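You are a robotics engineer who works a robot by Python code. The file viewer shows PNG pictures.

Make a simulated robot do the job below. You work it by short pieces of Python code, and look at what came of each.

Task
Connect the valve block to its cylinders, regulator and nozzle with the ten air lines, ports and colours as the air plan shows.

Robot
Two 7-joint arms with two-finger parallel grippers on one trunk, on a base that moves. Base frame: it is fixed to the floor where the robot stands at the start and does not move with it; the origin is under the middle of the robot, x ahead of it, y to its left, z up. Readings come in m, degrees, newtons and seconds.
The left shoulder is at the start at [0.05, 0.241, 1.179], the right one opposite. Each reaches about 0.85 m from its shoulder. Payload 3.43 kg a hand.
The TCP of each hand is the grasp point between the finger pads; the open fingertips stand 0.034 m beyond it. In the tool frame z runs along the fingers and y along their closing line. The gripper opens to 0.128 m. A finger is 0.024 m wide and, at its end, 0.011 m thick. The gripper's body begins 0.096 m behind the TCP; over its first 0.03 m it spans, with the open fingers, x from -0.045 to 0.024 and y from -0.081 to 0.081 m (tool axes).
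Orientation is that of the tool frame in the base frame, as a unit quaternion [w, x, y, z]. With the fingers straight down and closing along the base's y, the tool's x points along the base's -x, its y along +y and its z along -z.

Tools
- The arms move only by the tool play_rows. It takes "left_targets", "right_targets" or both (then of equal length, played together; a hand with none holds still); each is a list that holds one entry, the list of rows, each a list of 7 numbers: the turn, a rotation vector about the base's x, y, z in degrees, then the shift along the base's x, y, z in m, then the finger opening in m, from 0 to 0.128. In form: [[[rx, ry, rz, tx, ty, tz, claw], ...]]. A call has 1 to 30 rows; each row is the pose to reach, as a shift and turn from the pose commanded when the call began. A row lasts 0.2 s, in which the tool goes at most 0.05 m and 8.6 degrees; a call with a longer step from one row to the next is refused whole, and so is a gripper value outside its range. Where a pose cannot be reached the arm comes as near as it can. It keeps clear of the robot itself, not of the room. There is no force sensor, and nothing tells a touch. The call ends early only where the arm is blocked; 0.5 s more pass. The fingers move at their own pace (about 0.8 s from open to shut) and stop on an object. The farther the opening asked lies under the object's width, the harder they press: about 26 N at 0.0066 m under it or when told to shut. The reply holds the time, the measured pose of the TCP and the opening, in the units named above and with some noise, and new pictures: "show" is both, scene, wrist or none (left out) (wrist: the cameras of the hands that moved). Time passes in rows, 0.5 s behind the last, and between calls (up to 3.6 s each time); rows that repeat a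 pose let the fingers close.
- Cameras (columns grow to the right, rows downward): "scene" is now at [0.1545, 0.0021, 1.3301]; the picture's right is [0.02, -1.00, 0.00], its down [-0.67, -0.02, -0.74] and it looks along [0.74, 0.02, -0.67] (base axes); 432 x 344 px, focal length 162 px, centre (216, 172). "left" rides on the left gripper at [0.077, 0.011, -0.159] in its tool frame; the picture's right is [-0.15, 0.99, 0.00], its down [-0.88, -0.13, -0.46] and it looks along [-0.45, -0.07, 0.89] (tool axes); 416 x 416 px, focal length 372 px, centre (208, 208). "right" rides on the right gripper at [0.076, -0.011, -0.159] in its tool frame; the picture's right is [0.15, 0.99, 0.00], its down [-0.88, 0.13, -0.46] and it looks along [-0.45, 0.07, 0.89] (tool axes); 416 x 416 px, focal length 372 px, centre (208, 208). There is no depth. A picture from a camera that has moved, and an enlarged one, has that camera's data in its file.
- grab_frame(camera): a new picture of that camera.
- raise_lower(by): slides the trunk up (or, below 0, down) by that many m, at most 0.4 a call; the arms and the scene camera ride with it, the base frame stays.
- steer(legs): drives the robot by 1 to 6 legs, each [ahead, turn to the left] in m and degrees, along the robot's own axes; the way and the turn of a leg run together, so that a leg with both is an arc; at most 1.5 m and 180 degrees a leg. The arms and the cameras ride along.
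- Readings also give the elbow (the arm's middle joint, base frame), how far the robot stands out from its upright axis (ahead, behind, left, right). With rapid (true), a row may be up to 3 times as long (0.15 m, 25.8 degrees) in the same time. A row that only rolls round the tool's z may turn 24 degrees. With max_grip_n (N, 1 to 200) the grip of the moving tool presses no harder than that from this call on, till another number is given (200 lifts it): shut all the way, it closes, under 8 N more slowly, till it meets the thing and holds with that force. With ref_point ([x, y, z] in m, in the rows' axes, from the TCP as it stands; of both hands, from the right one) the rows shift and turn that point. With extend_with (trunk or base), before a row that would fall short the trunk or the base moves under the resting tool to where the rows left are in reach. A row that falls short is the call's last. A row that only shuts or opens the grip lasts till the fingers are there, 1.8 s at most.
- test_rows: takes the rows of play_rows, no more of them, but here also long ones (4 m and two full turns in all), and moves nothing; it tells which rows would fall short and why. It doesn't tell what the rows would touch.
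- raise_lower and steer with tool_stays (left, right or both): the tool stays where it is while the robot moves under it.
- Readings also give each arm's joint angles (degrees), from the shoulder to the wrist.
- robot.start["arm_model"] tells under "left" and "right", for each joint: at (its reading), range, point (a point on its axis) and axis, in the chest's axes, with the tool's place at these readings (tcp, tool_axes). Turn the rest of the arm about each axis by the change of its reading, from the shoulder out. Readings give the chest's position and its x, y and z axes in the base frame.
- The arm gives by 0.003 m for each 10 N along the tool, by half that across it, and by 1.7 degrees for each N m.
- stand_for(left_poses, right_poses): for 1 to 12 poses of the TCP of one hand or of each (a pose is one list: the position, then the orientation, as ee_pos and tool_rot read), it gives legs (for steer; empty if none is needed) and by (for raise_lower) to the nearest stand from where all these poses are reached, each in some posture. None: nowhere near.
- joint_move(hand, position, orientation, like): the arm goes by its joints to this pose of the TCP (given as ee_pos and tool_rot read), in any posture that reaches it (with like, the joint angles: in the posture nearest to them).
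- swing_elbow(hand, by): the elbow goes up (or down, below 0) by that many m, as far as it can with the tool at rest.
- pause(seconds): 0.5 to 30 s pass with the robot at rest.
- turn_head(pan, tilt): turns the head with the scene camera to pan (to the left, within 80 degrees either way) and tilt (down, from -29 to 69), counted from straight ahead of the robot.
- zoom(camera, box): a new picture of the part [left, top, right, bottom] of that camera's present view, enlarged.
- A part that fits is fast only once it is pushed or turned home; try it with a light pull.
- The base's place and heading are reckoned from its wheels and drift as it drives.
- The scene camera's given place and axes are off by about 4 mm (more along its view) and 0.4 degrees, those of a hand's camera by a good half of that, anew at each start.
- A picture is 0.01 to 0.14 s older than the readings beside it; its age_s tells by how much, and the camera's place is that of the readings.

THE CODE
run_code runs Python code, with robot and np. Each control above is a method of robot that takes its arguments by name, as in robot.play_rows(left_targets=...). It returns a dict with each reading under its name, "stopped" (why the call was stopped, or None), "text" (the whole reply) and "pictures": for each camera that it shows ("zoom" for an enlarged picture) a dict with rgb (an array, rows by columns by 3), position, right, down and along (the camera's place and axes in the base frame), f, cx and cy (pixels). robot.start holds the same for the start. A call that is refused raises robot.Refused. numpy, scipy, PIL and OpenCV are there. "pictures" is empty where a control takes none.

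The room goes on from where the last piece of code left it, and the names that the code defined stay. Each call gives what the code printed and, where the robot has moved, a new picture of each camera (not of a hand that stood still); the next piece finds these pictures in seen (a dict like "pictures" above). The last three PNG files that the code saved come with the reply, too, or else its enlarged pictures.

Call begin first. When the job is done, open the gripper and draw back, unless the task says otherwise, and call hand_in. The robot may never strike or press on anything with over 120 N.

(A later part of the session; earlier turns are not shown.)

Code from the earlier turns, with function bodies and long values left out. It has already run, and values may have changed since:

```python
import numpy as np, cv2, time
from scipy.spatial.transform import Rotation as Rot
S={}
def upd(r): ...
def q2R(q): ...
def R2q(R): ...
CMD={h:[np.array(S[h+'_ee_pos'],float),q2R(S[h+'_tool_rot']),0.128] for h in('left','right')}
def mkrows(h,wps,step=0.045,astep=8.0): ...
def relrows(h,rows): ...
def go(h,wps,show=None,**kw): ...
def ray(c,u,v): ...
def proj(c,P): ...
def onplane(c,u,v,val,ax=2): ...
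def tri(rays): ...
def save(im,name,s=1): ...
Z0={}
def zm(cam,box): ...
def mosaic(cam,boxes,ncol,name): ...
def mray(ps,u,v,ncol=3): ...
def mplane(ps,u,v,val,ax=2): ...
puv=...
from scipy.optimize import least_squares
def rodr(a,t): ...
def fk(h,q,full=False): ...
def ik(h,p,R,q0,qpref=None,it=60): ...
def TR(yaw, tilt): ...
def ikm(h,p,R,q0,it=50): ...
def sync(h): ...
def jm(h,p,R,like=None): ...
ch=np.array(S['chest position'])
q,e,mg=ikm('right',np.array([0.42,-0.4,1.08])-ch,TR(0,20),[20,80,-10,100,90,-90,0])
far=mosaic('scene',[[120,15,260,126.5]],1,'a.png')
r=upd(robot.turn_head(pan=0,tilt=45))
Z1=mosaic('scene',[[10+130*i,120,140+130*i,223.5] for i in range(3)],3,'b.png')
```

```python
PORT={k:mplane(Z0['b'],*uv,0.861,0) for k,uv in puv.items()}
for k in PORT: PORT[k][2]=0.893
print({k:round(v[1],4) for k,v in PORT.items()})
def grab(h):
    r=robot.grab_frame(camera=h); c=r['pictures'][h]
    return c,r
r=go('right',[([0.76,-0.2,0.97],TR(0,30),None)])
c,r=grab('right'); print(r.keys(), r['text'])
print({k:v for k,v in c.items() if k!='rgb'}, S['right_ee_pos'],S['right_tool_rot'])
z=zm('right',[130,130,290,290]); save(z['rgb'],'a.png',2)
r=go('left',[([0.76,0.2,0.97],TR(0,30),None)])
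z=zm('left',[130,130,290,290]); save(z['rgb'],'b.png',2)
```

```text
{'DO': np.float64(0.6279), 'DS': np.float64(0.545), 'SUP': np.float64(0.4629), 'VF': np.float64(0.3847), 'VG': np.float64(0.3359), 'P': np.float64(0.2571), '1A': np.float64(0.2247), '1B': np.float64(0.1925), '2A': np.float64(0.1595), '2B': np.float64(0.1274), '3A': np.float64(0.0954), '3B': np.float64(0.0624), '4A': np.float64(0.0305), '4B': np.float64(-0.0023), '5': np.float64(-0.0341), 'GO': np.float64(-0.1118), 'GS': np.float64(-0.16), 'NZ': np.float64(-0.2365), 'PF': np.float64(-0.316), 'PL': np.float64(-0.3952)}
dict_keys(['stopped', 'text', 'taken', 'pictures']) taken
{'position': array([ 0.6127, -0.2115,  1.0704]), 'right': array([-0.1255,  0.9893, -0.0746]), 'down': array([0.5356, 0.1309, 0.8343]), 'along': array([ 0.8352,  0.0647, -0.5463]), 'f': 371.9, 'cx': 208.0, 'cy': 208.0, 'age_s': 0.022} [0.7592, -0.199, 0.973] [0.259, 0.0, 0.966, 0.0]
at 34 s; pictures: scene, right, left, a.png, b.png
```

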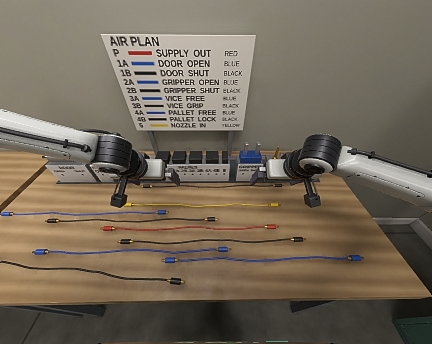

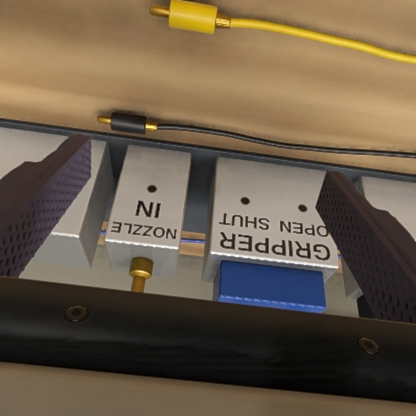

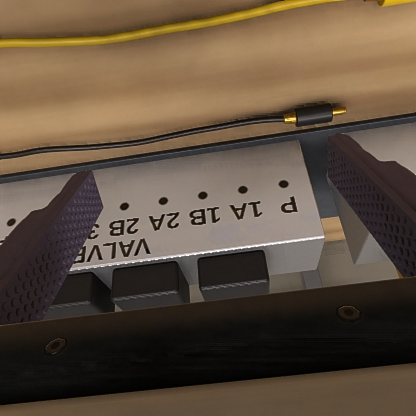

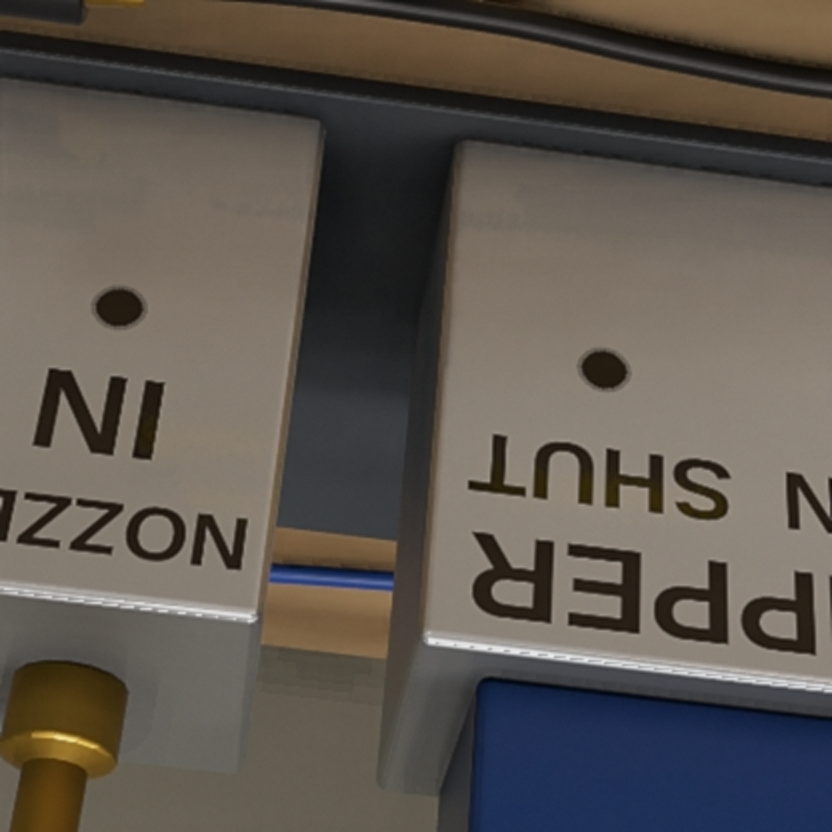

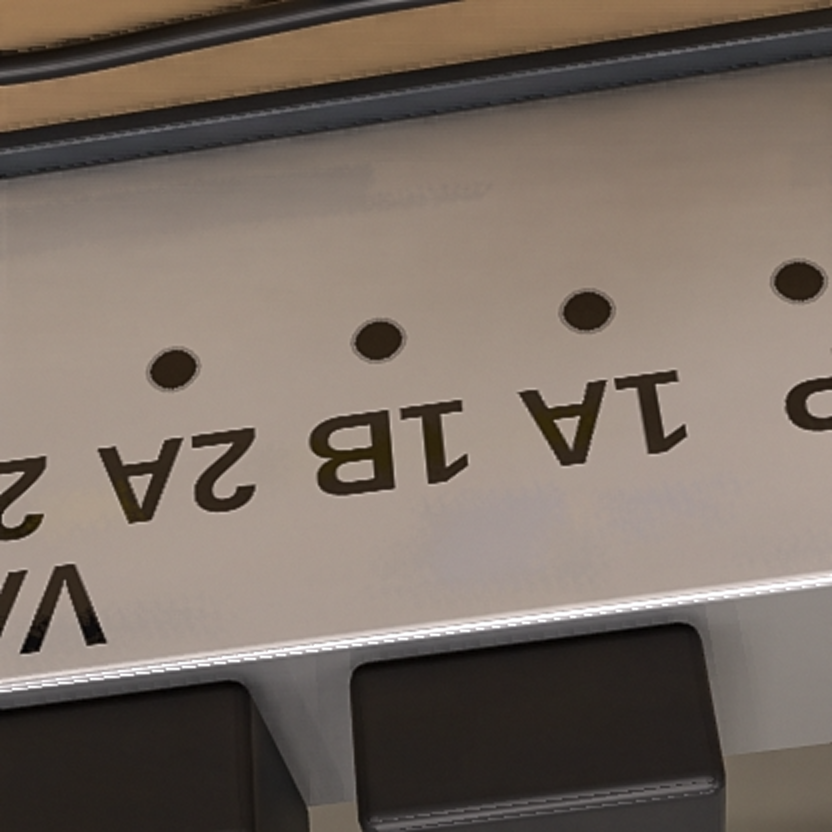

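```python
def ortho(c,x,y0,z0,hw,hh,res=0.00025):
    ys=y0-np.arange(-hw,hw+1e-9,res); zs=z0-np.arange(-hh,hh+1e-9,res)
    Y,Zz=np.meshgrid(ys,zs); P=np.stack([np.full_like(Y,x),Y,Zz],-1)
    uv=proj(c,P).astype(np.float32)
    im=cv2.remap(c['rgb'],uv[...,0]-0.5,uv[...,1]-0.5,cv2.INTER_CUBIC,borderValue=0)
    return im,ys,zs
def finddot(c,P,rad=0.008):
    uv=proj(c,P); H,W=c['rgb'].shape[:2]
    if not(8<uv[0]<W-8 and 8<uv[1]<H-8): return None
    res=0.00025
    im,ys,zs=ortho(c,P[0],P[1],P[2],0.016,0.016,res)
    g=im.astype(float).mean(2); bg=np.percentile(g,75)
    m=(g<bg*0.6).astype(np.uint8)
    n,lab,st,cen=cv2.connectedComponentsWithStats(m)
    best=None
    for i in range(1,n):
        a=st[i,4]*res*res; d=2*np.sqrt(a/np.pi); w,hh=st[i,2]*res,st[i,3]*res
        off=np.hypot(cen[i][0]-64,cen[i][1]-64)*res
        if 0.006<d<0.0088 and 0.8<w/hh<1.25 and a/(w*hh)>0.68 and off<rad:
            if best is None or off<best[0]: best=(off,i)
    if best is None: return None
    mk=cv2.dilate((lab==best[1]).astype(np.uint8),np.ones((9,9),np.uint8))>0
    ring=(cv2.dilate(mk.astype(np.uint8),np.ones((7,7),np.uint8))>0)&~mk
    b=np.median(g[ring]); lo=np.percentile(g[lab==best[1]],30)
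    if np.percentile(g[ring],5)<0.75*b: return None
    w=np.clip(((b-g)/(b-lo)-0.2)/0.6,0,1)*mk
    Q=np.array([P[0],(w.sum(0)@ys)/w.sum(),(w.sum(1)@zs)/w.sum()])
    return proj(c,Q),Q
def camR(c): 
    return Rot.from_matrix(np.array([c['right'],c['down'],c['along']]).T)
CAL=[]
def settle(h,n=1):
    return go(h,[(None,None,None)]*n)
def calshot(h):
    c,_=grab(h); obs={}
    for k,P in PORT.items():
        f=finddot(c,P)
        if f is not None: obs[k]=f[0]
    CAL.append(dict(h=h,c=c,obs=obs,p=np.array(S[h+'_ee_pos']),R=q2R(S[h+'_tool_rot']),ch=np.array(S['chest position'])))
    return obs
go('left',[([0.62,0.42,1.05],TR(0,30),None)])
def aimpose(tgt,dist,R):  # TCP so that the camera looks at tgt from dist
    cp=np.array([0.077,0,-0.159]); al=np.array([-0.45,0,0.89])
    return np.array(tgt)-R.apply(cp+al*dist)
def TRr(yaw,tilt,roll=0): return TR(yaw,tilt)*Rot.from_euler('z',roll,degrees=True)
plan=[(-0.17,0.27,0,30,0),(-0.3,0.30,-25,25,0),(-0.33,0.27,0,45,0),(-0.2,0.33,25,35,0),(-0.05,0.28,30,20,0),(-0.02,0.26,0,25,0),(0.03,0.27,20,48,0),(-0.08,0.27,-15,40,25),(-0.1,0.27,10,35,-30),(-0.08,0.3,0,10,0)]
for y,d,yaw,t,ro in plan:
    R=TRr(yaw,t,ro); p=aimpose([0.861,y,0.893],d,R); p[2]+=0.015
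    r=go('right',[(p,R,None),(None,None,None)])
    o=calshot('right'); print(p,np.array(S['right_ee_pos'])-p,list(o),[l for l in r['text'].split('\n') if 'reach' in l])
    sync('right')
```

```text
[ 0.7818 -0.17    0.9562] [-0.0019  0.      0.0011] ['GO', 'GS', 'NZ'] []
[ 0.772  -0.2585  0.9814] [ 0.0011 -0.0002  0.0003] ['GS', 'NZ', 'PF', 'PL'] []
[ 0.772 -0.33   0.934] [ 0.0013  0.0005 -0.0006] ['PF', 'PL'] []
[ 0.7379 -0.2574  0.9773] [-0.0001 -0.0001 -0.0003] ['5', 'GO', 'GS', 'NZ'] []
[ 0.7944 -0.0884  0.976 ] [ 0.0001  0.0004 -0.0005] ['2B', '3A', '3B', '4A', '4B', '5', 'GO', 'GS'] []
[ 0.7942 -0.02    0.9567] [-0.0004 -0.0006 -0.0001] ['4A', '4B', '5'] []
[ 0.7762 -0.0008  0.9293] [-0.0011 -0.0009  0.0011] ['2B', '3A', '3B', '4A', '4B', '5'] []
[ 0.7855 -0.0403  0.9444] [ 0.0003  0.0009 -0.0012] ['3B', '4A', '4B', '5', 'GO', 'GS', 'NZ'] []
[ 0.7879 -0.1355  0.9525] [-0.0003 -0.0001  0.0023] ['3B', '4A', '4B', '5', 'GO', 'GS', 'NZ'] []
[ 0.7851 -0.08    1.0043] [ 0.0001  0.0003 -0.0002] ['4B', '5', 'GO', 'GS'] []
at 51 s; pictures: scene, right, left
```

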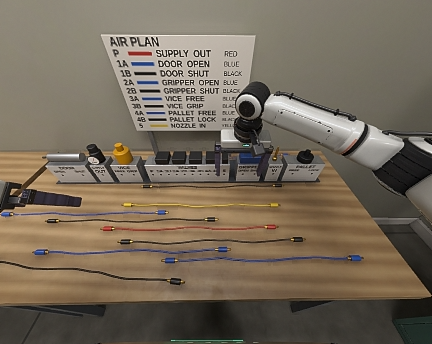

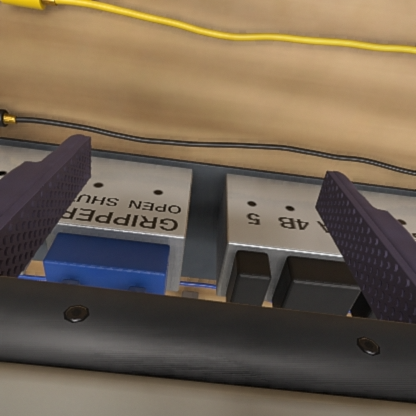

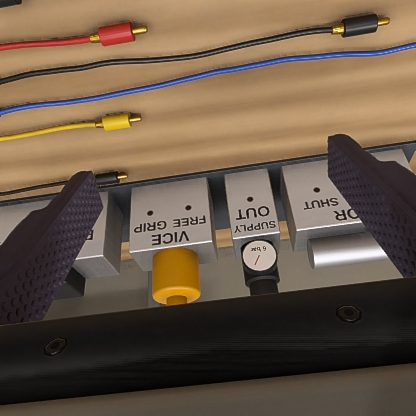

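```python
go('right',[([0.62,-0.38,1.05],TR(0,30),None)])
plan=[(0.40,0.29,10,30,0),(0.5,0.31,25,25,0),(0.56,0.30,20,45,0),(0.38,0.33,-25,35,0),(0.2,0.31,-30,20,0),(0.2,0.26,0,25,0),(0.05,0.28,-20,48,0),(0.2,0.28,15,40,-25),(0.28,0.28,-10,35,30),(0.15,0.3,0,12,0)]
for y,d,yaw,t,ro in plan:
    R=TRr(yaw,t,ro); p=aimpose([0.861,y,0.893],d,R); p[2]+=0.015
    r=go('left',[(p,R,None),(None,None,None)])
    o=calshot('left'); print(p,np.array(S['left_ee_pos'])-p,list(o),[l for l in r['text'].split('\n') if 'reach' in l])
    sync('left')
go('left',[([0.62,0.42,1.05],TR(0,30),None)])
keys=sorted({k for d in CAL for k in d['obs']},key=lambda k:-PORT[k][1])
def fixcam(c,e):
    Rc=camR(c); R2=(Rc*Rot.from_rotvec(e[3:6])).as_matrix()
    o=dict(c); o['position']=np.array(c['position'])+Rc.apply(e[:3]); o['right'],o['down'],o['along']=R2.T
    return o
def resid(x):
    E={'left':x[:6],'right':x[6:12]}; P=dict(zip(keys,x[12:].reshape(-1,3))); out=[]
    for d in CAL:
        c=fixcam(d['c'],E[d['h']])
        for k,uv in d['obs'].items(): out+=list(proj(c,P[k])-uv)
    out=list(np.array(out)/0.3)+list(x[[0,1,2,6,7,8]]/0.0025)+list(x[[3,4,5,9,10,11]]/0.005)
    for k in keys: out+=[(P[k][0]-0.861)/0.02]
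    return np.array(out)
x0=np.r_[np.zeros(12),np.concatenate([PORT[k] for k in keys])]
sol=least_squares(resid,x0,x_scale=0.001)
print(sol.x[:12]); n=sum(2*len(d['obs']) for d in CAL); print('rms px',np.sqrt(np.mean((sol.fun[:n]*0.3)**2)))
cov=np.linalg.inv(sol.jac.T@sol.jac); print(np.sqrt(np.diag(cov))[:12])
for k,P in zip(keys,sol.x[12:].reshape(-1,3)): print(k,P)
i=0
for d in CAL:
    m=len(d['obs']); rr=sol.fun[i:i+2*m].reshape(-1,2)*0.3; i+=2*m; print(d['h'],rr.mean(0),rr.std(0),d['ch'])
```

```text
[0.7666 0.3834 0.9671] [ 0.0005  0.0004 -0.0004] ['SUP', 'VF', 'VG'] []
[0.7649 0.4552 0.9875] [-0.0007 -0.001  -0.002 ] ['DO', 'DS', 'SUP', 'VF'] []
[0.7507 0.5199 0.9434] [ 0.0002 -0.0005  0.001 ] ['DO', 'DS'] []
[0.7379 0.4374 0.9773] [0.0001 0.0005 0.0007] [] []
[0.7755 0.2494 0.9965] [0.001  0.0017 0.    ] ['VG', 'P', '1A', '1B', '2A', '2B', '3A', '3B', '4A'] []
[0.7942 0.2    0.9567] [-0.0012 -0.0007  0.0007] ['P', '1A', '1B', '2A', '2B'] []
[0.7672 0.0841 0.9319] [0.0164 0.0753 0.0158] ['1A', '1B', '2A', '2B', '3A'] ['left hand out of reach, approached as far as the arm can: row 2 (row 2: joint 1, 2 at its end (1 is at the shoulder); short by 0.019 m and 4.0 degrees)']
[0.7775 0.1562 0.9486] [0.0053 0.0039 0.0015] ['1A', '1B', '2A', '2B', '3A'] ['left hand out of reach, approached as far as the arm can: row 1 (row 1: joint 1, 2 at its end (1 is at the shoulder); short by 0.002 m and 4.0 degrees)']
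[0.7801 0.3191 0.9575] [-0.0002 -0.0017 -0.0009] [] []
[0.7818 0.15   1.0016] [-0.0014  0.0225 -0.005 ] ['1A', '1B', '2A', '2B', '3A'] ['left hand out of reach, approached as far as the arm can: row 6 (row 6: joint 1, 2 at its end (1 is at the shoulder); short by 0.023 m and 6.0 degrees)']
[-0.0063 -0.0021 -0.0012 -0.0156  0.013   0.0147 -0.0005  0.0011 -0.0013 -0.0032  0.0001 -0.0026]
rms px 0.5461070056416618
[0.0006 0.0006 0.0004 0.0017 0.0017 0.0015 0.0004 0.0004 0.0002 0.0011 0.0012 0.0007]
DO [0.8564 0.6168 0.8987]
DS [0.8567 0.5343 0.8979]
SUP [0.8561 0.4526 0.8979]
VF [0.8591 0.3755 0.8951]
VG [0.8561 0.3272 0.8978]
P [0.8533 0.251  0.903 ]
1A [0.8547 0.2186 0.9013]
1B [0.8551 0.1865 0.901 ]
2A [0.8554 0.1544 0.9007]
2B [0.855  0.1227 0.9008]
3A [0.8551 0.0907 0.9007]
3B [0.8561 0.059  0.901 ]
4A [0.8564 0.0269 0.9009]
4B [ 0.857  -0.0052  0.901 ]
5 [ 0.8574 -0.0372  0.9011]
GO [ 0.8582 -0.1146  0.9016]
GS [ 0.8583 -0.1623  0.9017]
NZ [ 0.8589 -0.2382  0.902 ]
PF [ 0.8593 -0.318   0.9013]
PL [ 0.86   -0.398   0.9015]
right [ 1.1986 -0.9434] [0.265  0.1469] [0.2423 0.     1.2244]
right [-0.4953  1.0212] [0.3605 0.7901] [ 0.2426 -0.0001  1.2256]
right [ 0.1809 -0.1668] [0.0297 0.025 ] [ 0.2425 -0.0002  1.2256]
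right [ 0.2211 -0.0673] [0.1887 0.1616] [ 0.2426 -0.0003  1.2256]
right [-0.0436  0.6588] [0.2304 0.3075] [0.2423 0.0004 1.2204]
right [-0.1821  0.1955] [0.1501 0.0256] [ 0.2427 -0.0007  1.2256]
right [-0.4748  0.1694] [0.0807 0.1747] [ 0.2426 -0.0005  1.2256]
right [ 0.0558 -0.1356] [0.0723 0.3062] [0.243  0.0002 1.2243]
right [ 0.08   -0.5155] [0.2047 0.1215] [ 0.2427 -0.0001  1.2257]
right [ 0.0284 -0.7396] [0.5126 0.151 ] [0.2428 0.0001 1.2255]
left [0.4394 0.1004] [0.4844 0.3496] [0.2412 0.     1.222 ]
left [-0.038   0.0598] [0.1629 0.1136] [ 0.2438 -0.0013  1.2207]
left [-0.038  -0.0239] [0.0712 0.0421] [ 0.2437 -0.0011  1.2207]
code18:30: RuntimeWarning: Mean of empty slice.
  m=len(d['obs']); rr=sol.fun[i:i+2*m].reshape(-1,2)*0.3; i+=2*m; print(d['h'],rr.mean(0),rr.std(0),d['ch'])
numpy/_core/_methods.py:136: RuntimeWarning: invalid value encountered in divide
  ret = um.true_divide(
numpy/_core/_methods.py:222: RuntimeWarning: Degrees of freedom <= 0 for slice
  ret = _var(a, axis=axis, dtype=dtype, out=out, ddof=ddof,
numpy/_core/_methods.py:180: RuntimeWarning: invalid value encountered in divide
  arrmean = um.true_divide(arrmean, div, out=arrmean,
numpy/_core/_methods.py:211: RuntimeWarning: invalid value encountered in divide
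  ret = um.true_divide(
left [nan nan] [nan nan] [ 0.2437 -0.001   1.2212]
left [-0.3078 -0.0818] [0.3641 0.285 ] [0.2425 0.0002 1.2244]
left [-0.8625 -0.4352] [0.4796 0.0874] [0.2423 0.0002 1.2245]
left [-0.1662  0.5281] [0.1543 0.1212] [ 0.2425 -0.      1.2249]
left [ 0.1959 -0.4196] [0.16   0.1226] [ 0.243  -0.0002  1.2259]
left [nan nan] [nan nan] [ 0.2432 -0.0001  1.2258]
left [1.2427 0.378 ] [0.0958 0.1071] [ 0.2429 -0.0001  1.2239]
at 70 s; pictures: scene, right
```

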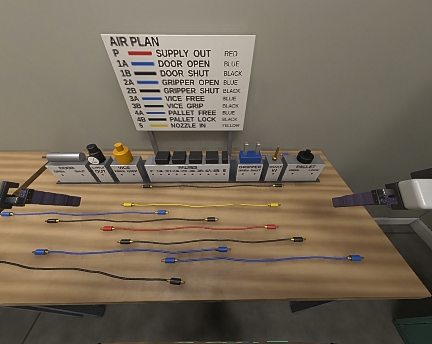

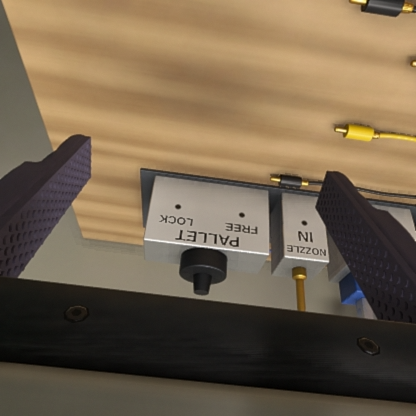

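```python
import warnings; warnings.filterwarnings('ignore')
for k,P in zip(keys,sol.x[12:].reshape(-1,3)): PORT[k]=np.array([0.856-0.007*P[1],P[1],0.901])
def redetect():
  for d in CAL:
    d['obs']={}
    for k,P in PORT.items():
        f=finddot(d['c'],P)
        if f is not None: d['obs'][k]=f[0]
redetect()
keys=list(PORT)
def mkP(x): return {k:np.array([x[12]+x[13]*y,y,x[14]]) for k,y in zip(keys,x[15:35])}
def resid(x):
    E={'left':x[:6],'right':x[6:12]}; P=mkP(x); out=[]; pr=[]
    for j,d in enumerate(CAL):
        e=x[35+6*j:41+6*j]; c=fixcam(d['c'],E[d['h']]+e)
        pr+=list(e[:3]/0.0003)+list(e[3:]/0.0008)
        for k,uv in d['obs'].items(): out+=list(proj(c,P[k])-uv)
    return np.array(list(np.array(out)/0.12)+list(x[[0,1,2,6,7,8]]/0.002)+list(x[[3,4,5,9,10,11]]/0.004)+pr)
x0=np.r_[np.zeros(12),0.856,0,0.901,[PORT[k][1] for k in keys],np.zeros(6*len(CAL))]
sol=least_squares(resid,x0,x_scale=0.001)
print(sol.x[:15]); n=sum(2*len(d['obs']) for d in CAL); print('rms px',np.sqrt(np.mean((sol.fun[:n]*0.12)**2)))
cov=np.linalg.inv(sol.jac.T@sol.jac); print(np.sqrt(np.diag(cov))[:15])
print(dict(zip(keys,np.round(sol.x[15:35],4).tolist())))
i=0
for j,d in enumerate(CAL):
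    m=len(d['obs']); rr=sol.fun[i:i+2*m].reshape(-1,2)*0.12; i+=2*m; print(d['h'],m,np.round(rr.std(0),2),np.round(sol.x[35+6*j:41+6*j]*1000,2),d['c']['age_s'])
```

```text
[-0.0016 -0.0002 -0.0013 -0.0045  0.0009  0.0038 -0.0002 -0.     -0.0001 -0.0027  0.0014 -0.0015  0.8569 -0.012   0.8995]
rms px 0.04447125587024227
[0.0004 0.0005 0.0004 0.0012 0.0011 0.0006 0.0004 0.0005 0.0004 0.0009 0.001  0.0006 0.0002 0.0007 0.0005]
{'DO': 0.6132, 'DS': 0.5331, 'SUP': 0.453, 'VF': 0.377, 'VG': 0.3289, 'P': 0.2518, '1A': 0.2198, '1B': 0.1877, '2A': 0.1556, '2B': 0.1235, '3A': 0.0914, '3B': 0.0594, '4A': 0.0273, '4B': -0.0047, '5': -0.0367, 'GO': -0.1137, 'GS': -0.1617, 'NZ': -0.2376, 'PF': -0.318, 'PL': -0.3983}
right 3 [0.13 0.01] [ 0.74 -0.58 -0.61  1.18  1.42  0.02] 0.012
right 4 [0.1  0.02] [-0.13  0.59  0.63 -1.29 -0.44  0.17] 0.043
right 2 [0.01 0.03] [-0.29 -0.1  -0.07  0.18 -0.59  0.12] 0.04
right 4 [0.03 0.03] [ 0.03 -0.13 -0.01  0.47  0.1  -0.33] 0.021
right 8 [0.03 0.03] [-0.11  0.64  0.36 -1.15 -0.3  -0.25] 0.035
right 3 [0.06 0.04] [-0.13  0.17 -0.16 -0.33 -0.2   0.16] 0.032
right 6 [0.06 0.04] [-0.29  0.03  0.04 -0.38 -0.53  0.74] 0.029
right 7 [0.03 0.02] [-0.2  -0.42 -0.04  0.74 -0.01 -0.49] 0.042
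right 7 [0.03 0.02] [ 0.31 -0.09  0.46  0.18  0.43  0.2 ] 0.02
right 4 [0.1  0.03] [ 0.07 -0.11 -0.6   0.27  0.19 -0.39] 0.033
left 4 [0.03 0.03] [ 0.53  0.39  0.18 -0.83  1.09  0.24] 0.042
left 4 [0.09 0.03] [ 0.37 -0.36 -0.67  0.74  0.98  0.29] 0.023
left 2 [0.01 0.03] [-0.53  0.33  0.08 -0.67 -1.16 -0.13] 0.021
left 6 [0.02 0.05] [ 0.4   0.73  0.43 -1.05  0.9   1.38] 0.034
left 9 [0.02 0.04] [-0.19 -0.1   0.32  0.35 -0.39  0.21] 0.029
left 5 [0.02 0.03] [-0.78 -0.6   0.04  1.08 -1.45 -0.46] 0.043
left 5 [0.03 0.02] [-0.39  0.12  0.28 -0.2  -0.73  0.16] 0.041
left 5 [0.02 0.07] [-0.17 -0.32 -0.22  0.48 -0.31 -0.92] 0.024
left 7 [0.03 0.04] [ 0.15 -0.56 -0.54  0.76 -0.21  0.1 ] 0.036
left 5 [0.03 0.06] [ 0.57  0.36  0.08 -0.85  1.3  -0.72] 0.015
at 70 s; pictures: none, as the robot has not moved
```

```python
EC={'left':sol.x[:6].copy(),'right':sol.x[6:12].copy()}
PORT=mkP(sol.x)
R=TR(0,25)
r=go('right',[([0.78,-0.14,0.95],R,None)])
for i in range(10):
    c,_=grab('right'); c=fixcam(c,EC['right']); f=finddot(c,PORT['GO'])
    print(S['time'],c['position'],c['along'],f[0],(f[1]-PORT['GO'])*1000,S['right_ee_pos'],S['right_tool_rot'],S['robot x, y, heading'],S['chest position'])
    if i>1: upd(robot.pause(seconds=0.5))
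```

```text
71.9 [ 0.6421 -0.1516  1.0593] [ 0.7871  0.0708 -0.6127] [233.1495 220.5705] [ 0.      0.5824 -0.1249] [0.7799, -0.1392, 0.9491] [0.218, -0.001, 0.976, -0.001] [0.2403, 0.0007, -0.2] [0.242, 0.0004, 1.2249]
71.9 [ 0.6421 -0.1516  1.0593] [ 0.7871  0.0708 -0.6127] [233.162  220.5745] [ 0.      0.5917 -0.1228] [0.7799, -0.1392, 0.9491] [0.218, -0.001, 0.976, -0.001] [0.2403, 0.0007, -0.2] [0.242, 0.0004, 1.2249]
71.9 [ 0.6421 -0.1516  1.0593] [ 0.7871  0.0708 -0.6127] [233.153  220.5726] [ 0.      0.585  -0.1234] [0.7799, -0.1392, 0.9491] [0.218, -0.001, 0.976, -0.001] [0.2403, 0.0007, -0.2] [0.242, 0.0004, 1.2249]
72.4 [ 0.6423 -0.1514  1.0592] [ 0.7863  0.0696 -0.6139] [233.3219 221.0665] [ 0.      0.617  -0.1437] [0.78, -0.1392, 0.9488] [0.216, -0.001, 0.976, 0.0] [0.2404, 0.0008, -0.2] [0.2422, 0.0006, 1.2248]
72.9 [ 0.6423 -0.1516  1.0592] [ 0.7863  0.0698 -0.6138] [233.4386 221.0472] [ 0.      0.5566 -0.1496] [0.78, -0.1393, 0.9489] [0.216, -0.001, 0.976, 0.0] [0.2404, 0.0008, -0.2] [0.2422, 0.0006, 1.2248]
73.4 [ 0.6423 -0.1516  1.0592] [ 0.7864  0.0697 -0.6138] [233.5626 221.0467] [ 0.      0.6016 -0.1518] [0.78, -0.1394, 0.9489] [0.216, -0.001, 0.976, 0.0] [0.2404, 0.0008, -0.2] [0.2422, 0.0006, 1.2248]
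74.0 [ 0.6423 -0.1516  1.0592] [ 0.7864  0.0697 -0.6138] [233.5453 221.0263] [ 0.      0.5885 -0.168 ] [0.78, -0.1394, 0.9489] [0.216, -0.001, 0.976, 0.0] [0.2404, 0.0008, -0.2] [0.2422, 0.0006, 1.2248]
74.5 [ 0.6423 -0.1516  1.0592] [ 0.7864  0.0698 -0.6138] [233.4876 221.0225] [ 0.      0.5706 -0.1669] [0.78, -0.1393, 0.9489] [0.216, -0.001, 0.976, 0.0] [0.2404, 0.0008, -0.2] [0.2422, 0.0006, 1.2248]
75.0 [ 0.6423 -0.1516  1.0592] [ 0.7864  0.0698 -0.6138] [233.4615 221.0225] [ 0.      0.5651 -0.1637] [0.78, -0.1393, 0.9489] [0.216, -0.001, 0.976, 0.0] [0.2404, 0.0008, -0.2] [0.2422, 0.0006, 1.2248]
75.5 [ 0.6423 -0.1516  1.0592] [ 0.7864  0.0698 -0.6138] [233.4678 221.0288] [ 0.      0.5562 -0.1589] [0.78, -0.1393, 0.9489] [0.216, -0.001, 0.976, 0.0] [0.2404, 0.0008, -0.2] [0.2422, 0.0006, 1.2248]
at 76 s; pictures: scene, right
```

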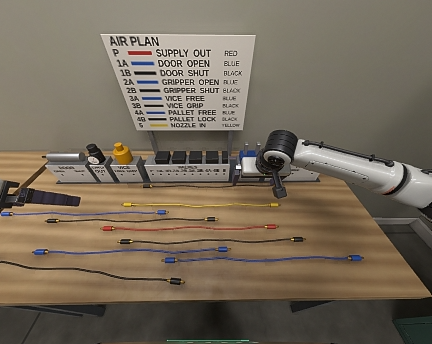

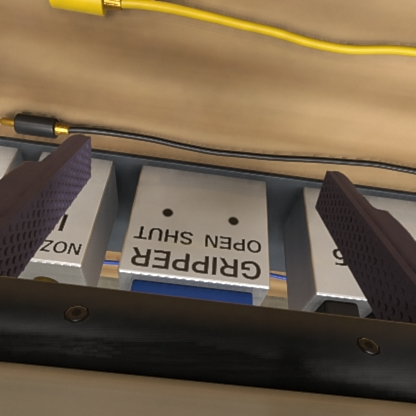

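```python
r=go('right',[([0.7,-0.14,1.05],TR(0,25),0.03),([0.72,-0.1,1.1],TR(0,-5),0.03),(None,None,None)])
print([l for l in r['text'].split('\n') if 'reach' in l or 'right_' in l])
c=zm('scene',[195,40,315,200]); 
im=c['rgb'].copy(); im=cv2.resize(im,None,fx=2.5,fy=2.5,interpolation=cv2.INTER_CUBIC)
p=np.array(S['right_ee_pos']);R=q2R(S['right_tool_rot'])
for z in (0.034,0,-0.03,-0.06,-0.096,-0.126,-0.16):
    for y in np.arange(-0.08,0.081,0.02):
        u,v=proj(c,p+R.apply([0.012,y,z]))*2.5; cv2.circle(im,(int(u),int(v)),2,(255,0,0),-1)
save(im,'a.png')
```

```text
['right_ee_pos: [0.7194, -0.1014, 1.0977]', 'right_tool_rot: [-0.044, -0.003, 0.999, 0.0]', 'right_gripper_width: 0.0302', 'right_joint angles: [96.9, 23.1, -80.3, 83.1, 99.6, -105.5, 61.8]', 'right_elbow: [0.5804, -0.3467, 1.2648]']
at 78 s; pictures: scene, right, a.png
```

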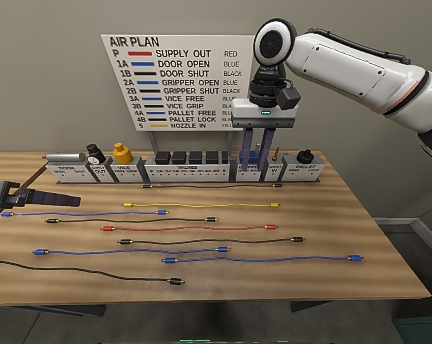

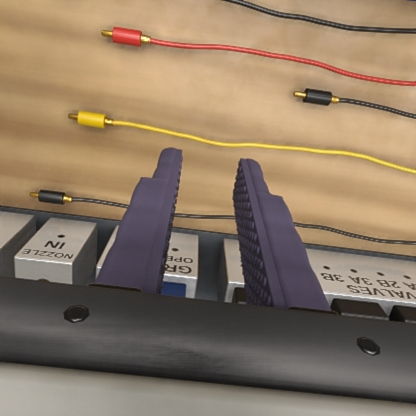

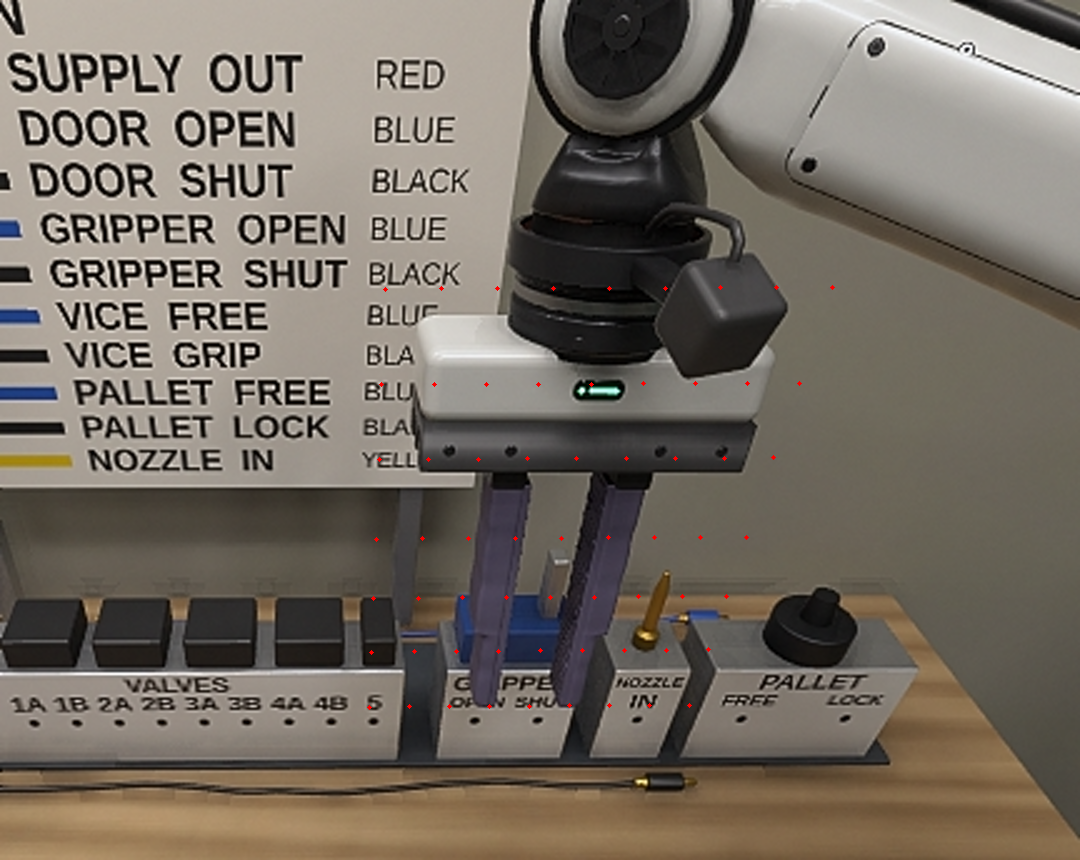

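```python
sync('right')
def shot(h,P=None,half=50):
    if P is None:
        c,_=grab(h)
    else:
        c0=toolcam(h); u,v=proj(c0,P); u=float(np.clip(u,half,416-half)); v=float(np.clip(v,half,416-half))
        c=zm(h,[u-half,v-half,u+half,v+half])
    return fixcam(c,EC[h])
# nominal mount in tool frame, from the calibration shots
MNT={}
for h in('left','right'):
    ds=[d for d in CAL if d['h']==h]
    t=np.mean([d['R'].inv().apply(np.array(d['c']['position'])-d['p']) for d in ds],0)
    Rm=Rot.concatenate([d['R'].inv()*camR(d['c']) for d in ds]).mean()
    MNT[h]=(t,Rm); print(h,t,Rm.as_matrix().T)
def toolcam(h):
    p=np.array(S[h+'_ee_pos']);R=q2R(S[h+'_tool_rot']); M=(R*MNT[h][1]).as_matrix()
    return fixcam(dict(position=p+R.apply(MNT[h][0]),right=M[:,0],down=M[:,1],along=M[:,2],f=371.9,cx=208,cy=208),EC[h])
def rep(r):
    l=[l for l in r['text'].split('\n') if 'reach' in l or 'block' in l]
    if l: print(l)
    return r
yr=mplane(Z1,879,281,0.86); print(yr)
rep(go('right',[([0.70,yr[1],0.95],TR(0,20),0.07),(None,None,None)]))
y1=shot('right',yr); save(y1['rgb'],'a.png',2)
rep(go('right',[([yr[0],yr[1]+0.012,0.92],TR(-90,20),0.07),(None,None,None)]))
y2=shot('right',yr); save(y2['rgb'],'b.png',2)
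print(S['right_joint angles'])
```

```text
left [ 0.0771  0.0114 -0.1587] [[-0.1465  0.9892  0.0001]
 [-0.8808 -0.1304 -0.4552]
 [-0.4502 -0.0668  0.8904]]
right [ 0.077  -0.0121 -0.1592] [[ 0.1469  0.9892  0.0004]
 [-0.8807  0.131  -0.4553]
 [-0.4504  0.0665  0.8903]]
[ 0.7331 -0.2178  0.86  ]
[76.7, 28.5, -86.1, 88.3, 68.4, -104.4, 148.8]
at 82 s; pictures: scene, right, a.png, b.png
```

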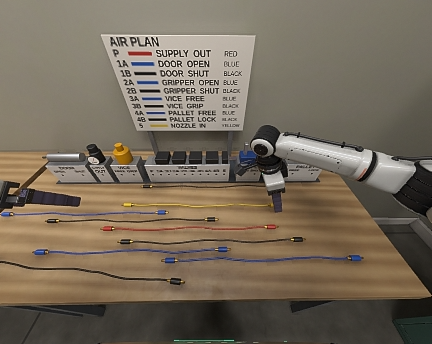

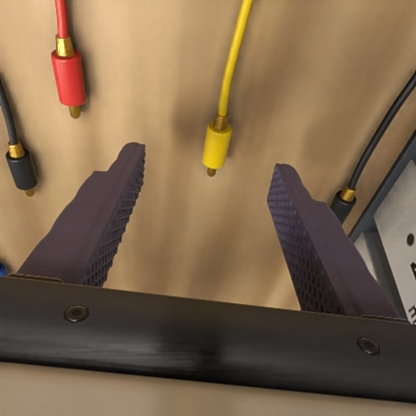

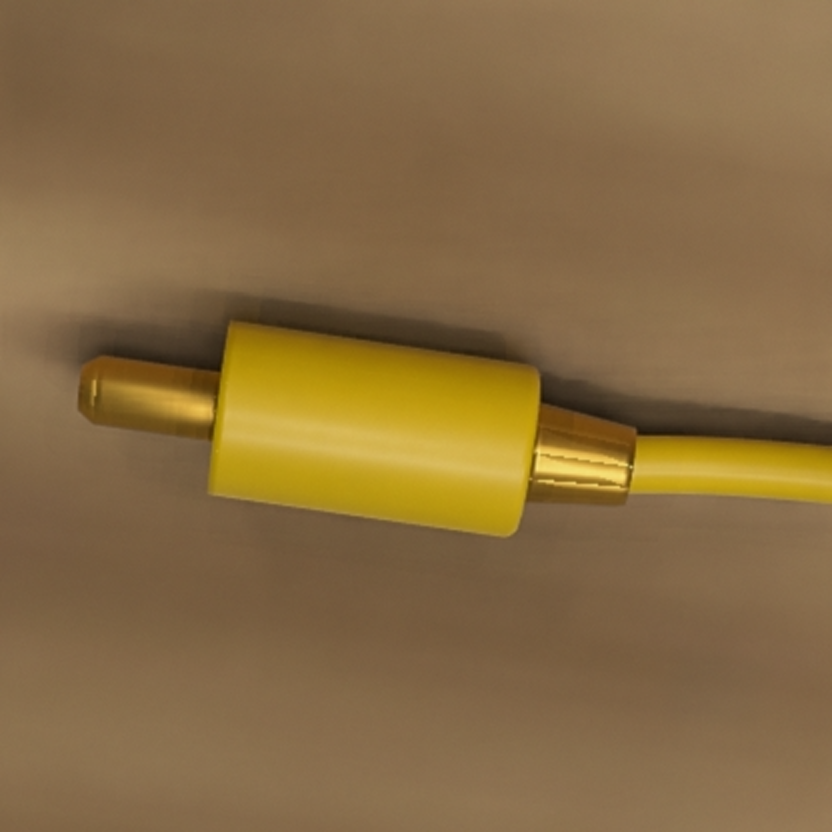

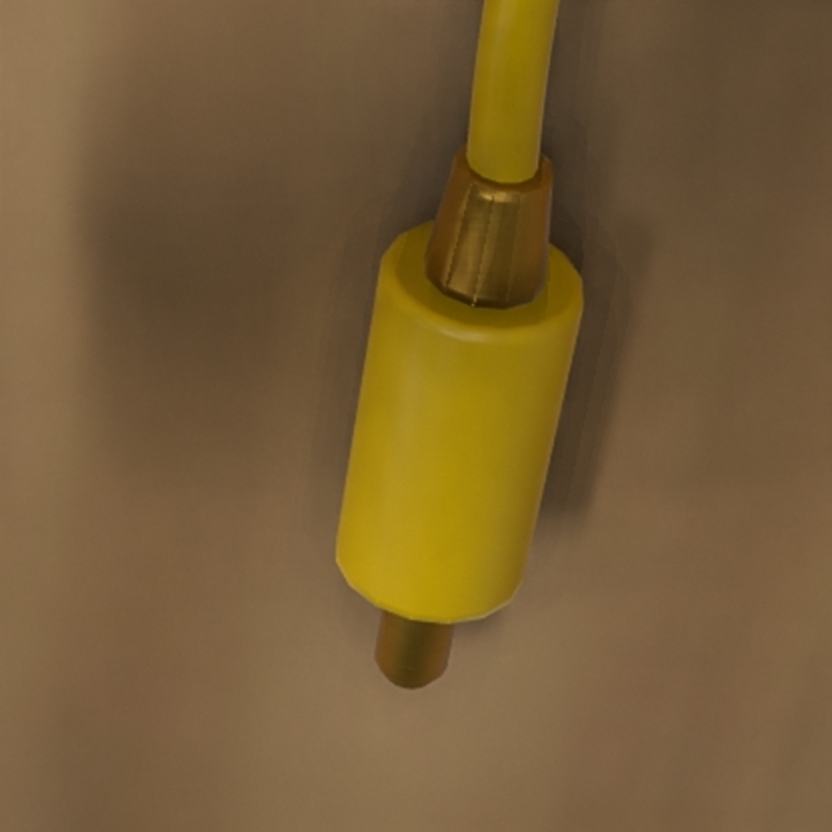

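```python
pts={}
for n,a,b in [('tip',(80,388),(410,668)),('front',(219,407),(431,565)),('rear',(529,452),(482,275)),('fer',(632,465),(503,168))]:
    P,e=tri([ray(y1,a[0]/2,a[1]/2),ray(y2,b[0]/2,b[1]/2)]); pts[n]=P; print(n,P,e)
d=(pts['front']-y1['position'])@y1['along']; mm=d/y1['f']/2*1000
print('dia',np.hypot(22,174)*mm,'stem',71*mm,'tube',59*mm)
```

```text
tip [ 0.7379 -0.2474  0.8553] [0.0005581165835323326, 0.000558116583532347]
front [ 0.7377 -0.2355  0.8559] [0.0009258204697037966, 0.0009258204697040198]
rear [ 0.7375 -0.2082  0.8558] [0.0007584119516531349, 0.000758411951652928]
fer [ 0.7375 -0.1992  0.8556] [0.0008551981243566515, 0.0008551981243566172]
dia 15.172576574362102 stem 6.142208025974603 tube 5.104088359612698
at 82 s; pictures: none, as the robot has not moved
```

```python
from scipy.spatial import ConvexHull
from scipy.ndimage import map_coordinates
ZP=0.856
# solids of revolution: (s along axis from the sleeve's front face, radius)
SOL={'sleeve':[(0,0.0074),(-0.026,0.0074),(-0.027,0.0066)],'stem':[(0.012,0.0019),(0.0103,0.003),(0,0.003)],'fer':[(-0.027,0.0044),(-0.036,0.0034)]}
def dirv(yaw,pit=0): return np.array([np.cos(yaw)*np.cos(pit),np.sin(yaw)*np.cos(pit),np.sin(pit)])
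def ringpts(F,d,prof,n=40):
    a=np.cross(d,[0,0,1.]);a/=np.linalg.norm(a);b=np.cross(d,a); t=np.linspace(0,2*np.pi,n,endpoint=False)
    return np.vstack([F+d*s+r*(np.outer(np.cos(t),a)+np.outer(np.sin(t),b)) for s,r in prof])
def contour(c,F,d,parts=('sleeve','stem'),sp=4):
    hull={}
    for k,pr in SOL.items():
        P=ringpts(F,d,pr);uv=proj(c,P);v=ConvexHull(uv).vertices;hull[k]=(P[v],uv[v])
    out=[]
    for k in parts:
        P,uv=hull[k]
        for i in range(len(P)):
            j=(i+1)%len(P); e=uv[j]-uv[i]; Ln=np.linalg.norm(e)
            if Ln<1e-6: continue
            m=max(1,int(round(Ln/sp))); nrm=np.array([e[1],-e[0]])/Ln
            for t in (np.arange(m)+0.5)/m:
                q=uv[i]+e*t
                if any(cv2.pointPolygonTest(hull[o][1].astype(np.float32),(float(q[0]),float(q[1])),True)>-2 for o in SOL if o!=k): continue
                out.append((P[i]+(P[j]-P[i])*t,q,nrm,min(1,Ln/m/sp)))
    return [np.array(x) for x in zip(*out)]
def frame(d):
    a=np.cross(d,[0,0,1.]);a/=np.linalg.norm(a);return np.array([d,a,np.cross(d,a)])
def edgefit(c,posef,x0,parts=('sleeve','stem'),ranges=(12,8,5,3,3),sig=None):
    im=cv2.GaussianBlur(np.sqrt(c['rgb'].astype(np.float32)+5)*16,(0,0),0.9); x=np.array(x0,float)
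    for rg in ranges:
        F,d=posef(x); P,q,nr,w=contour(c,F,d,parts); loc=(P-F)@frame(d).T
        ts=np.arange(-rg-1,rg+1.01,0.5); smp=q[:,None,:]+nr[:,None,:]*ts[None,:,None]-0.5
        val=np.stack([map_coordinates(im[...,k],[smp[...,1],smp[...,0]],order=1,mode='nearest') for k in range(3)],-1)
        g=np.linalg.norm(val[:,4:]-val[:,:-4],axis=2); tt=ts[2:-2]
        i=(g*np.exp(-0.5*(tt/(rg*1.2))**2)).argmax(1); gm=g[np.arange(len(i)),i]
        tg=q+nr*tt[i][:,None]; ww=np.sqrt(w*np.clip(gm/20,0,1))
        def f(y):
            F,d=posef(y); r=((proj(c,F+loc@frame(d))-tg)*nr).sum(1)*ww
            return r if sig is None else np.r_[r,(y-np.array(x0))/np.array(sig)]
        s=least_squares(f,x,loss='cauchy',f_scale=max(0.7,rg/4),x_scale=[0.001]*len(x)); x=s.x
    r=s.fun[:len(ww)]/np.maximum(ww,1e-3)
    return x,float(np.mean(np.abs(r)<1.3))
def overlay(c,F,d,extra=(),s=2):
    im=cv2.resize(c['rgb'],None,fx=s,fy=s,interpolation=cv2.INTER_CUBIC)
    P,q,_,_=contour(c,F,d,('sleeve','stem','fer'),sp=6)
    for u,v in q*s: cv2.circle(im,(int(u),int(v)),1,(0,255,0),-1)
    for X in extra:
        u,v=proj(c,X)*s; cv2.drawMarker(im,(int(u),int(v)),(255,0,255),cv2.MARKER_CROSS,10,1)
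    return im
def cmask(im,col):
    hsv=cv2.cvtColor(im,cv2.COLOR_RGB2HSV).astype(int);H,Sa,V=hsv[...,0],hsv[...,1],hsv[...,2]
    if col=='y': return (H>=22)&(H<=34)&(Sa>170)
    if col=='b': return (H>100)&(H<120)&(Sa>90)
    if col=='r': return ((H<6)|(H>172))&(Sa>130)
    if col=='k': return (V<75)&(Sa<95)&~((H>115)&(H<165)&(Sa>45))
def coarse(c,col,P0,rad=0.03):
    res=0.0004; g=np.arange(-0.05,0.0501,res); X,Y=np.meshgrid(P0[0]+g,P0[1]+g)
    uv=proj(c,np.stack([X,Y,np.full_like(X,ZP)],-1)).astype(np.float32)
    m=cv2.remap(cmask(cv2.GaussianBlur(c['rgb'],(0,0),1),col).astype(np.uint8),uv[...,0]-.5,uv[...,1]-.5,cv2.INTER_NEAREST)
    m=cv2.morphologyEx(m,cv2.MORPH_CLOSE,cv2.getStructuringElement(cv2.MORPH_ELLIPSE,(9,9)))
    m=cv2.morphologyEx(m,cv2.MORPH_OPEN,cv2.getStructuringElement(cv2.MORPH_ELLIPSE,(25,25)))
    n,lab,st,cen=cv2.connectedComponentsWithStats(m); best=None
    for i in range(1,n):
        P=np.array([X[lab==i].mean(),Y[lab==i].mean(),ZP]); e=np.linalg.norm(P[:2]-P0[:2])
        if e<rad and (best is None or e<best[0]): best=(e,P)
    return None if best is None else best[1]
def tableplug(c,col,P0,yaw):
    C=coarse(c,col,P0)
    if C is None: print('no blob'); C=np.array([P0[0],P0[1],ZP])
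    pf=lambda x:(np.array([x[0],x[1],ZP])+0.0135*dirv(x[2]),dirv(x[2]))
    res=[edgefit(c,pf,[C[0],C[1],np.radians(yaw+dy)]) for dy in(0,-10,10)]
    x,q=max(res,key=lambda t:t[1]); F,d=pf(x)
    return F,d,q
ims=[]
for c in(y1,y2):
    F,d,q=tableplug(c,'y',yr,-90); print(F,d,q); ims.append(overlay(c,F,d,s=1.5))
save(np.hstack(ims),'a.png')
```

```text
[ 0.7367 -0.2349  0.856 ] [-0.0005 -1.      0.    ] 1.0
[ 0.7382 -0.2355  0.856 ] [-0.0016 -1.      0.    ] 0.9343065693430657
at 82 s; pictures: a.png
```

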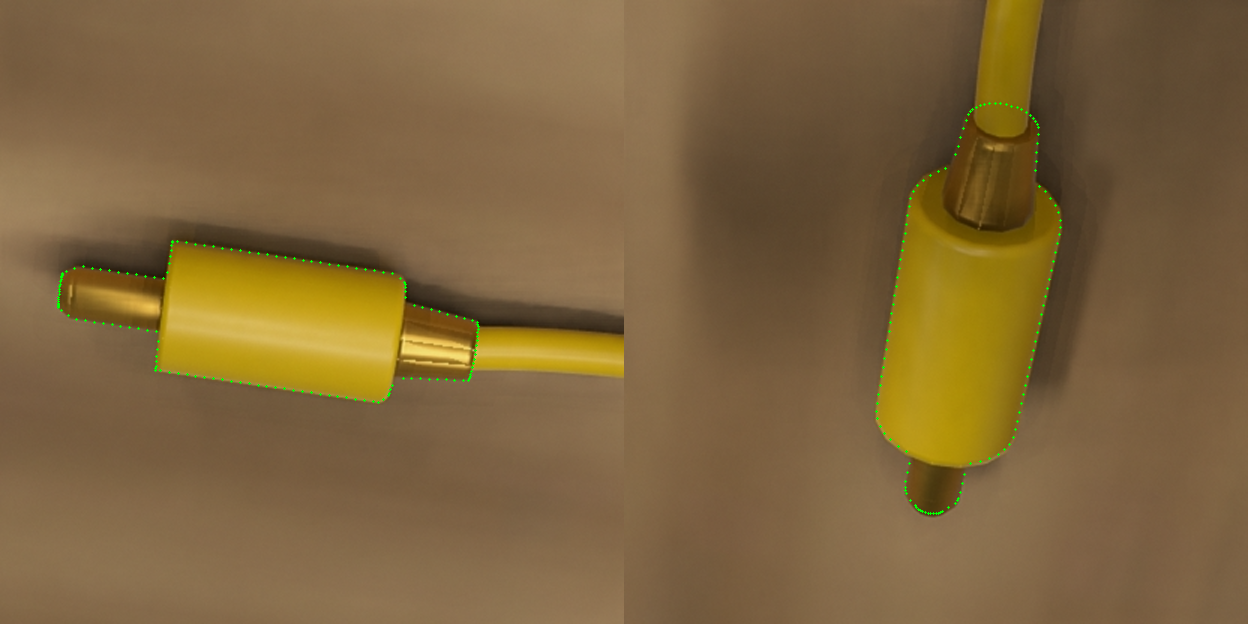

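```python
TILT=15; GB=0.0155; GD=0.0305
def mp(h): return np.array(S[h+'_ee_pos'],float)
def mR(h): return q2R(S[h+'_tool_rot'])
def short(r): return r['stopped'] or 'out of reach' in r['text']
def go2(wl,wr,step=0.045,astep=8.0,**kw):
    # waypoint lists of equal length, played together
    rows={'left':[],'right':[]}; cur={h:list(CMD[h]) for h in rows}
    for a,b in zip(wl,wr):
        tg={};n=1
        for h,w in(('left',a),('right',b)):
            t=[cur[h][i] if w[i] is None else w[i] for i in range(3)]; t[0]=np.array(t[0],float); tg[h]=t
            st=w[3] if len(w)>3 else step
            n=max(n,int(np.ceil(np.linalg.norm(t[0]-cur[h][0])/st-1e-9)),int(np.ceil(np.degrees((t[1]*cur[h][1].inv()).magnitude())/astep-1e-9)))
        for h in rows:
            d=(tg[h][1]*cur[h][1].inv()).as_rotvec()
            for i in range(1,n+1): rows[h].append((cur[h][0]+(tg[h][0]-cur[h][0])*i/n,Rot.from_rotvec(d*i/n)*cur[h][1],tg[h][2]))
            cur[h]=tg[h]
    for i in range(0,len(rows['left']),30):
        r=upd(robot.play_rows(**{h+'_targets':[relrows(h,rows[h][i:i+30])] for h in rows},**kw))
        for h in rows: CMD[h]=list(rows[h][i:i+30][-1])
        if short(r):
            print('SHORT',r['text']); sync('left');sync('right'); raise RuntimeError('short')
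    return r
def mv(h,wps,**kw):
    rows=mkrows(h,wps)
    for i in range(0,len(rows),30):
        r=upd(robot.play_rows(**{h+'_targets':[relrows(h,rows[i:i+30])]},**kw)); CMD[h]=list(rows[i:i+30][-1])
        if short(r):
            print('SHORT',r['text']); sync(h); raise RuntimeError('short')
    return r
HOLD=(None,None,None)
def trim(h,p,R,tol=0.0003,n=2):
    for i in range(n):
        if np.linalg.norm(mp(h)-p)<tol and np.degrees((mR(h)*R.inv()).magnitude())<0.35: break
        sync(h); mv(h,[(p,R,None),HOLD])
    CMD[h][:2]=[np.array(p,float),R]
def grasppose(F,d,lean=0,up=0):
    R=Rot.from_rotvec(d*np.radians(lean))*TR(np.degrees(np.arctan2(d[1],d[0])),TILT)
    return F-GB*d-(GD+up)*R.apply([0,0,1]),R
PL={}
def hover(h,col,P0,yaw,lean=0,up=0.035,op=0.04,pre=()):
    d=dirv(np.radians(yaw)); P0=np.array([P0[0],P0[1],ZP]); p,R=grasppose(P0+0.0135*d,d,lean,up)
    sync(h); mv(h,list(pre)+[(p+[0,0,0.04],R,op),(p,R,op),HOLD]); trim(h,p,R,0.002)
    c=shot(h,P0,60); F,d,q=tableplug(c,col,P0,yaw); PL[h]=dict(F=F,d=d,col=col,lean=lean)
    print(h,'plug',F,'yaw',round(np.degrees(np.arctan2(d[1],d[0])),1),'q',round(q,2),S[h+'_joint angles'])
    return overlay(c,F,d,s=1.3)
a=hover('right','y',[0.737,-0.222],-90)
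yl=mplane(Z1,391,280,ZP); print(yl)
b=hover('left','y',yl,90)
save(np.hstack([b,a]),'a.png')
```

```text
right plug [ 0.7375 -0.2342  0.856 ] yaw -90.2 q 1.0 [75.1, 30.9, -83.1, 89.2, 69.0, -101.5, 146.5]
[0.7389 0.3274 0.856 ]
left plug [0.7378 0.338  0.856 ] yaw 90.1 q 0.94 [-67.2, 146.2, 40.1, 92.0, 99.9, -65.8, 138.7]
at 88 s; pictures: scene, right, left, a.png
```

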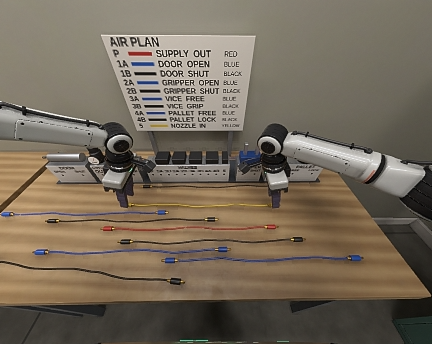

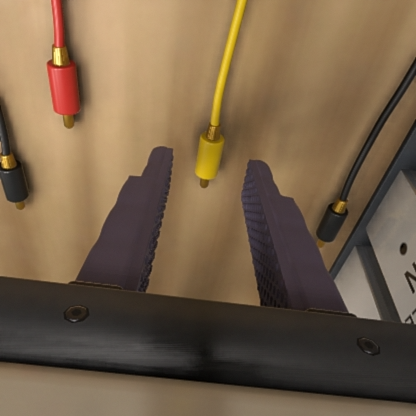

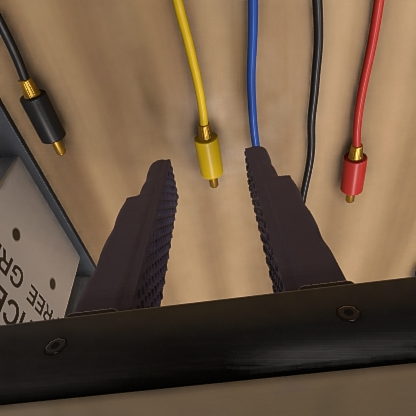

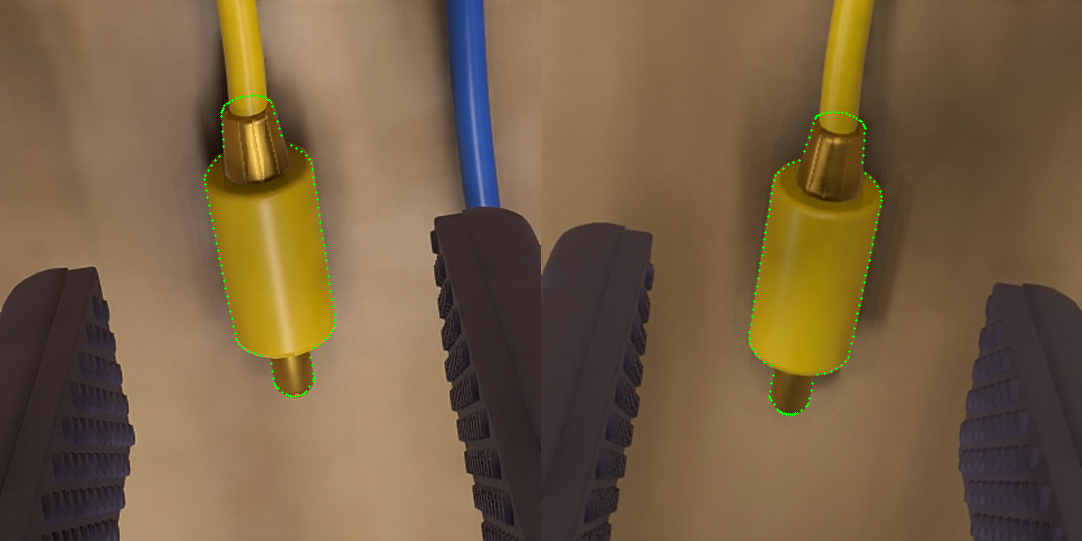

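```python
def chest(): return np.array(S['chest position'])
def chestR(): return Rot.from_matrix(np.array(S['chest axes']).T)
def ikw(h,p,R,q0): 
    C=chestR(); return ikm(h,C.inv().apply(np.array(p)-chest()),C.inv()*R,q0)
mv('left',[([0.68,0.35,1.05],TR(45,15),None)])
q,e,mg=ikw('left',[0.68,0.35,1.05],TR(45,15),[75,31,-83,89,69,-101,100]); print(q,e,mg)
jm('left',[0.68,0.35,1.05],TR(45,15),q); print(S['left_joint angles'])
b=hover('left','y',[0.738,0.325],90)
def descend(h,op=0.025):
    P=PL[h]; p,R=grasppose(P['F'],P['d'],P['lean']); z=R.apply([0,0,1])
    sync(h); mv(h,[(p-0.02*z,R,op),(p-0.006*z,R,op,0.01),HOLD]); trim(h,p-0.006*z,R)
    mv(h,[(p,R,op,0.004),HOLD]); 
    print(h,'at',(mp(h)-p)*1000,np.degrees((mR(h)*R.inv()).as_rotvec()))
    c=shot(h,P['F']-0.012*P['d'],45); return overlay(c,P['F'],P['d'],s=1.3)
b=descend('left');a=descend('right')
save(np.hstack([b,a]),'a.png')
```

```text
[102.1612  68.1685 -93.9214 116.9364  82.3315 -95.4111  92.8019] 3.075559259570096e-16 19.58888034085048
[104.8, 67.7, -96.8, 116.7, 83.2, -94.7, 93.2]
left plug [0.7373 0.3372 0.856 ] yaw 90.2 q 0.99 [90.4, 45.1, -103.9, 92.4, 79.8, -87.6, 138.9]
left at [-1.8026 -0.5994  1.0393] [-0.2073  0.1604 -0.1359]
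right at [-2.3021 -0.418   1.3393] [ 0.046  -0.2031 -0.134 ]
at 103 s; pictures: scene, right, left, a.png
```

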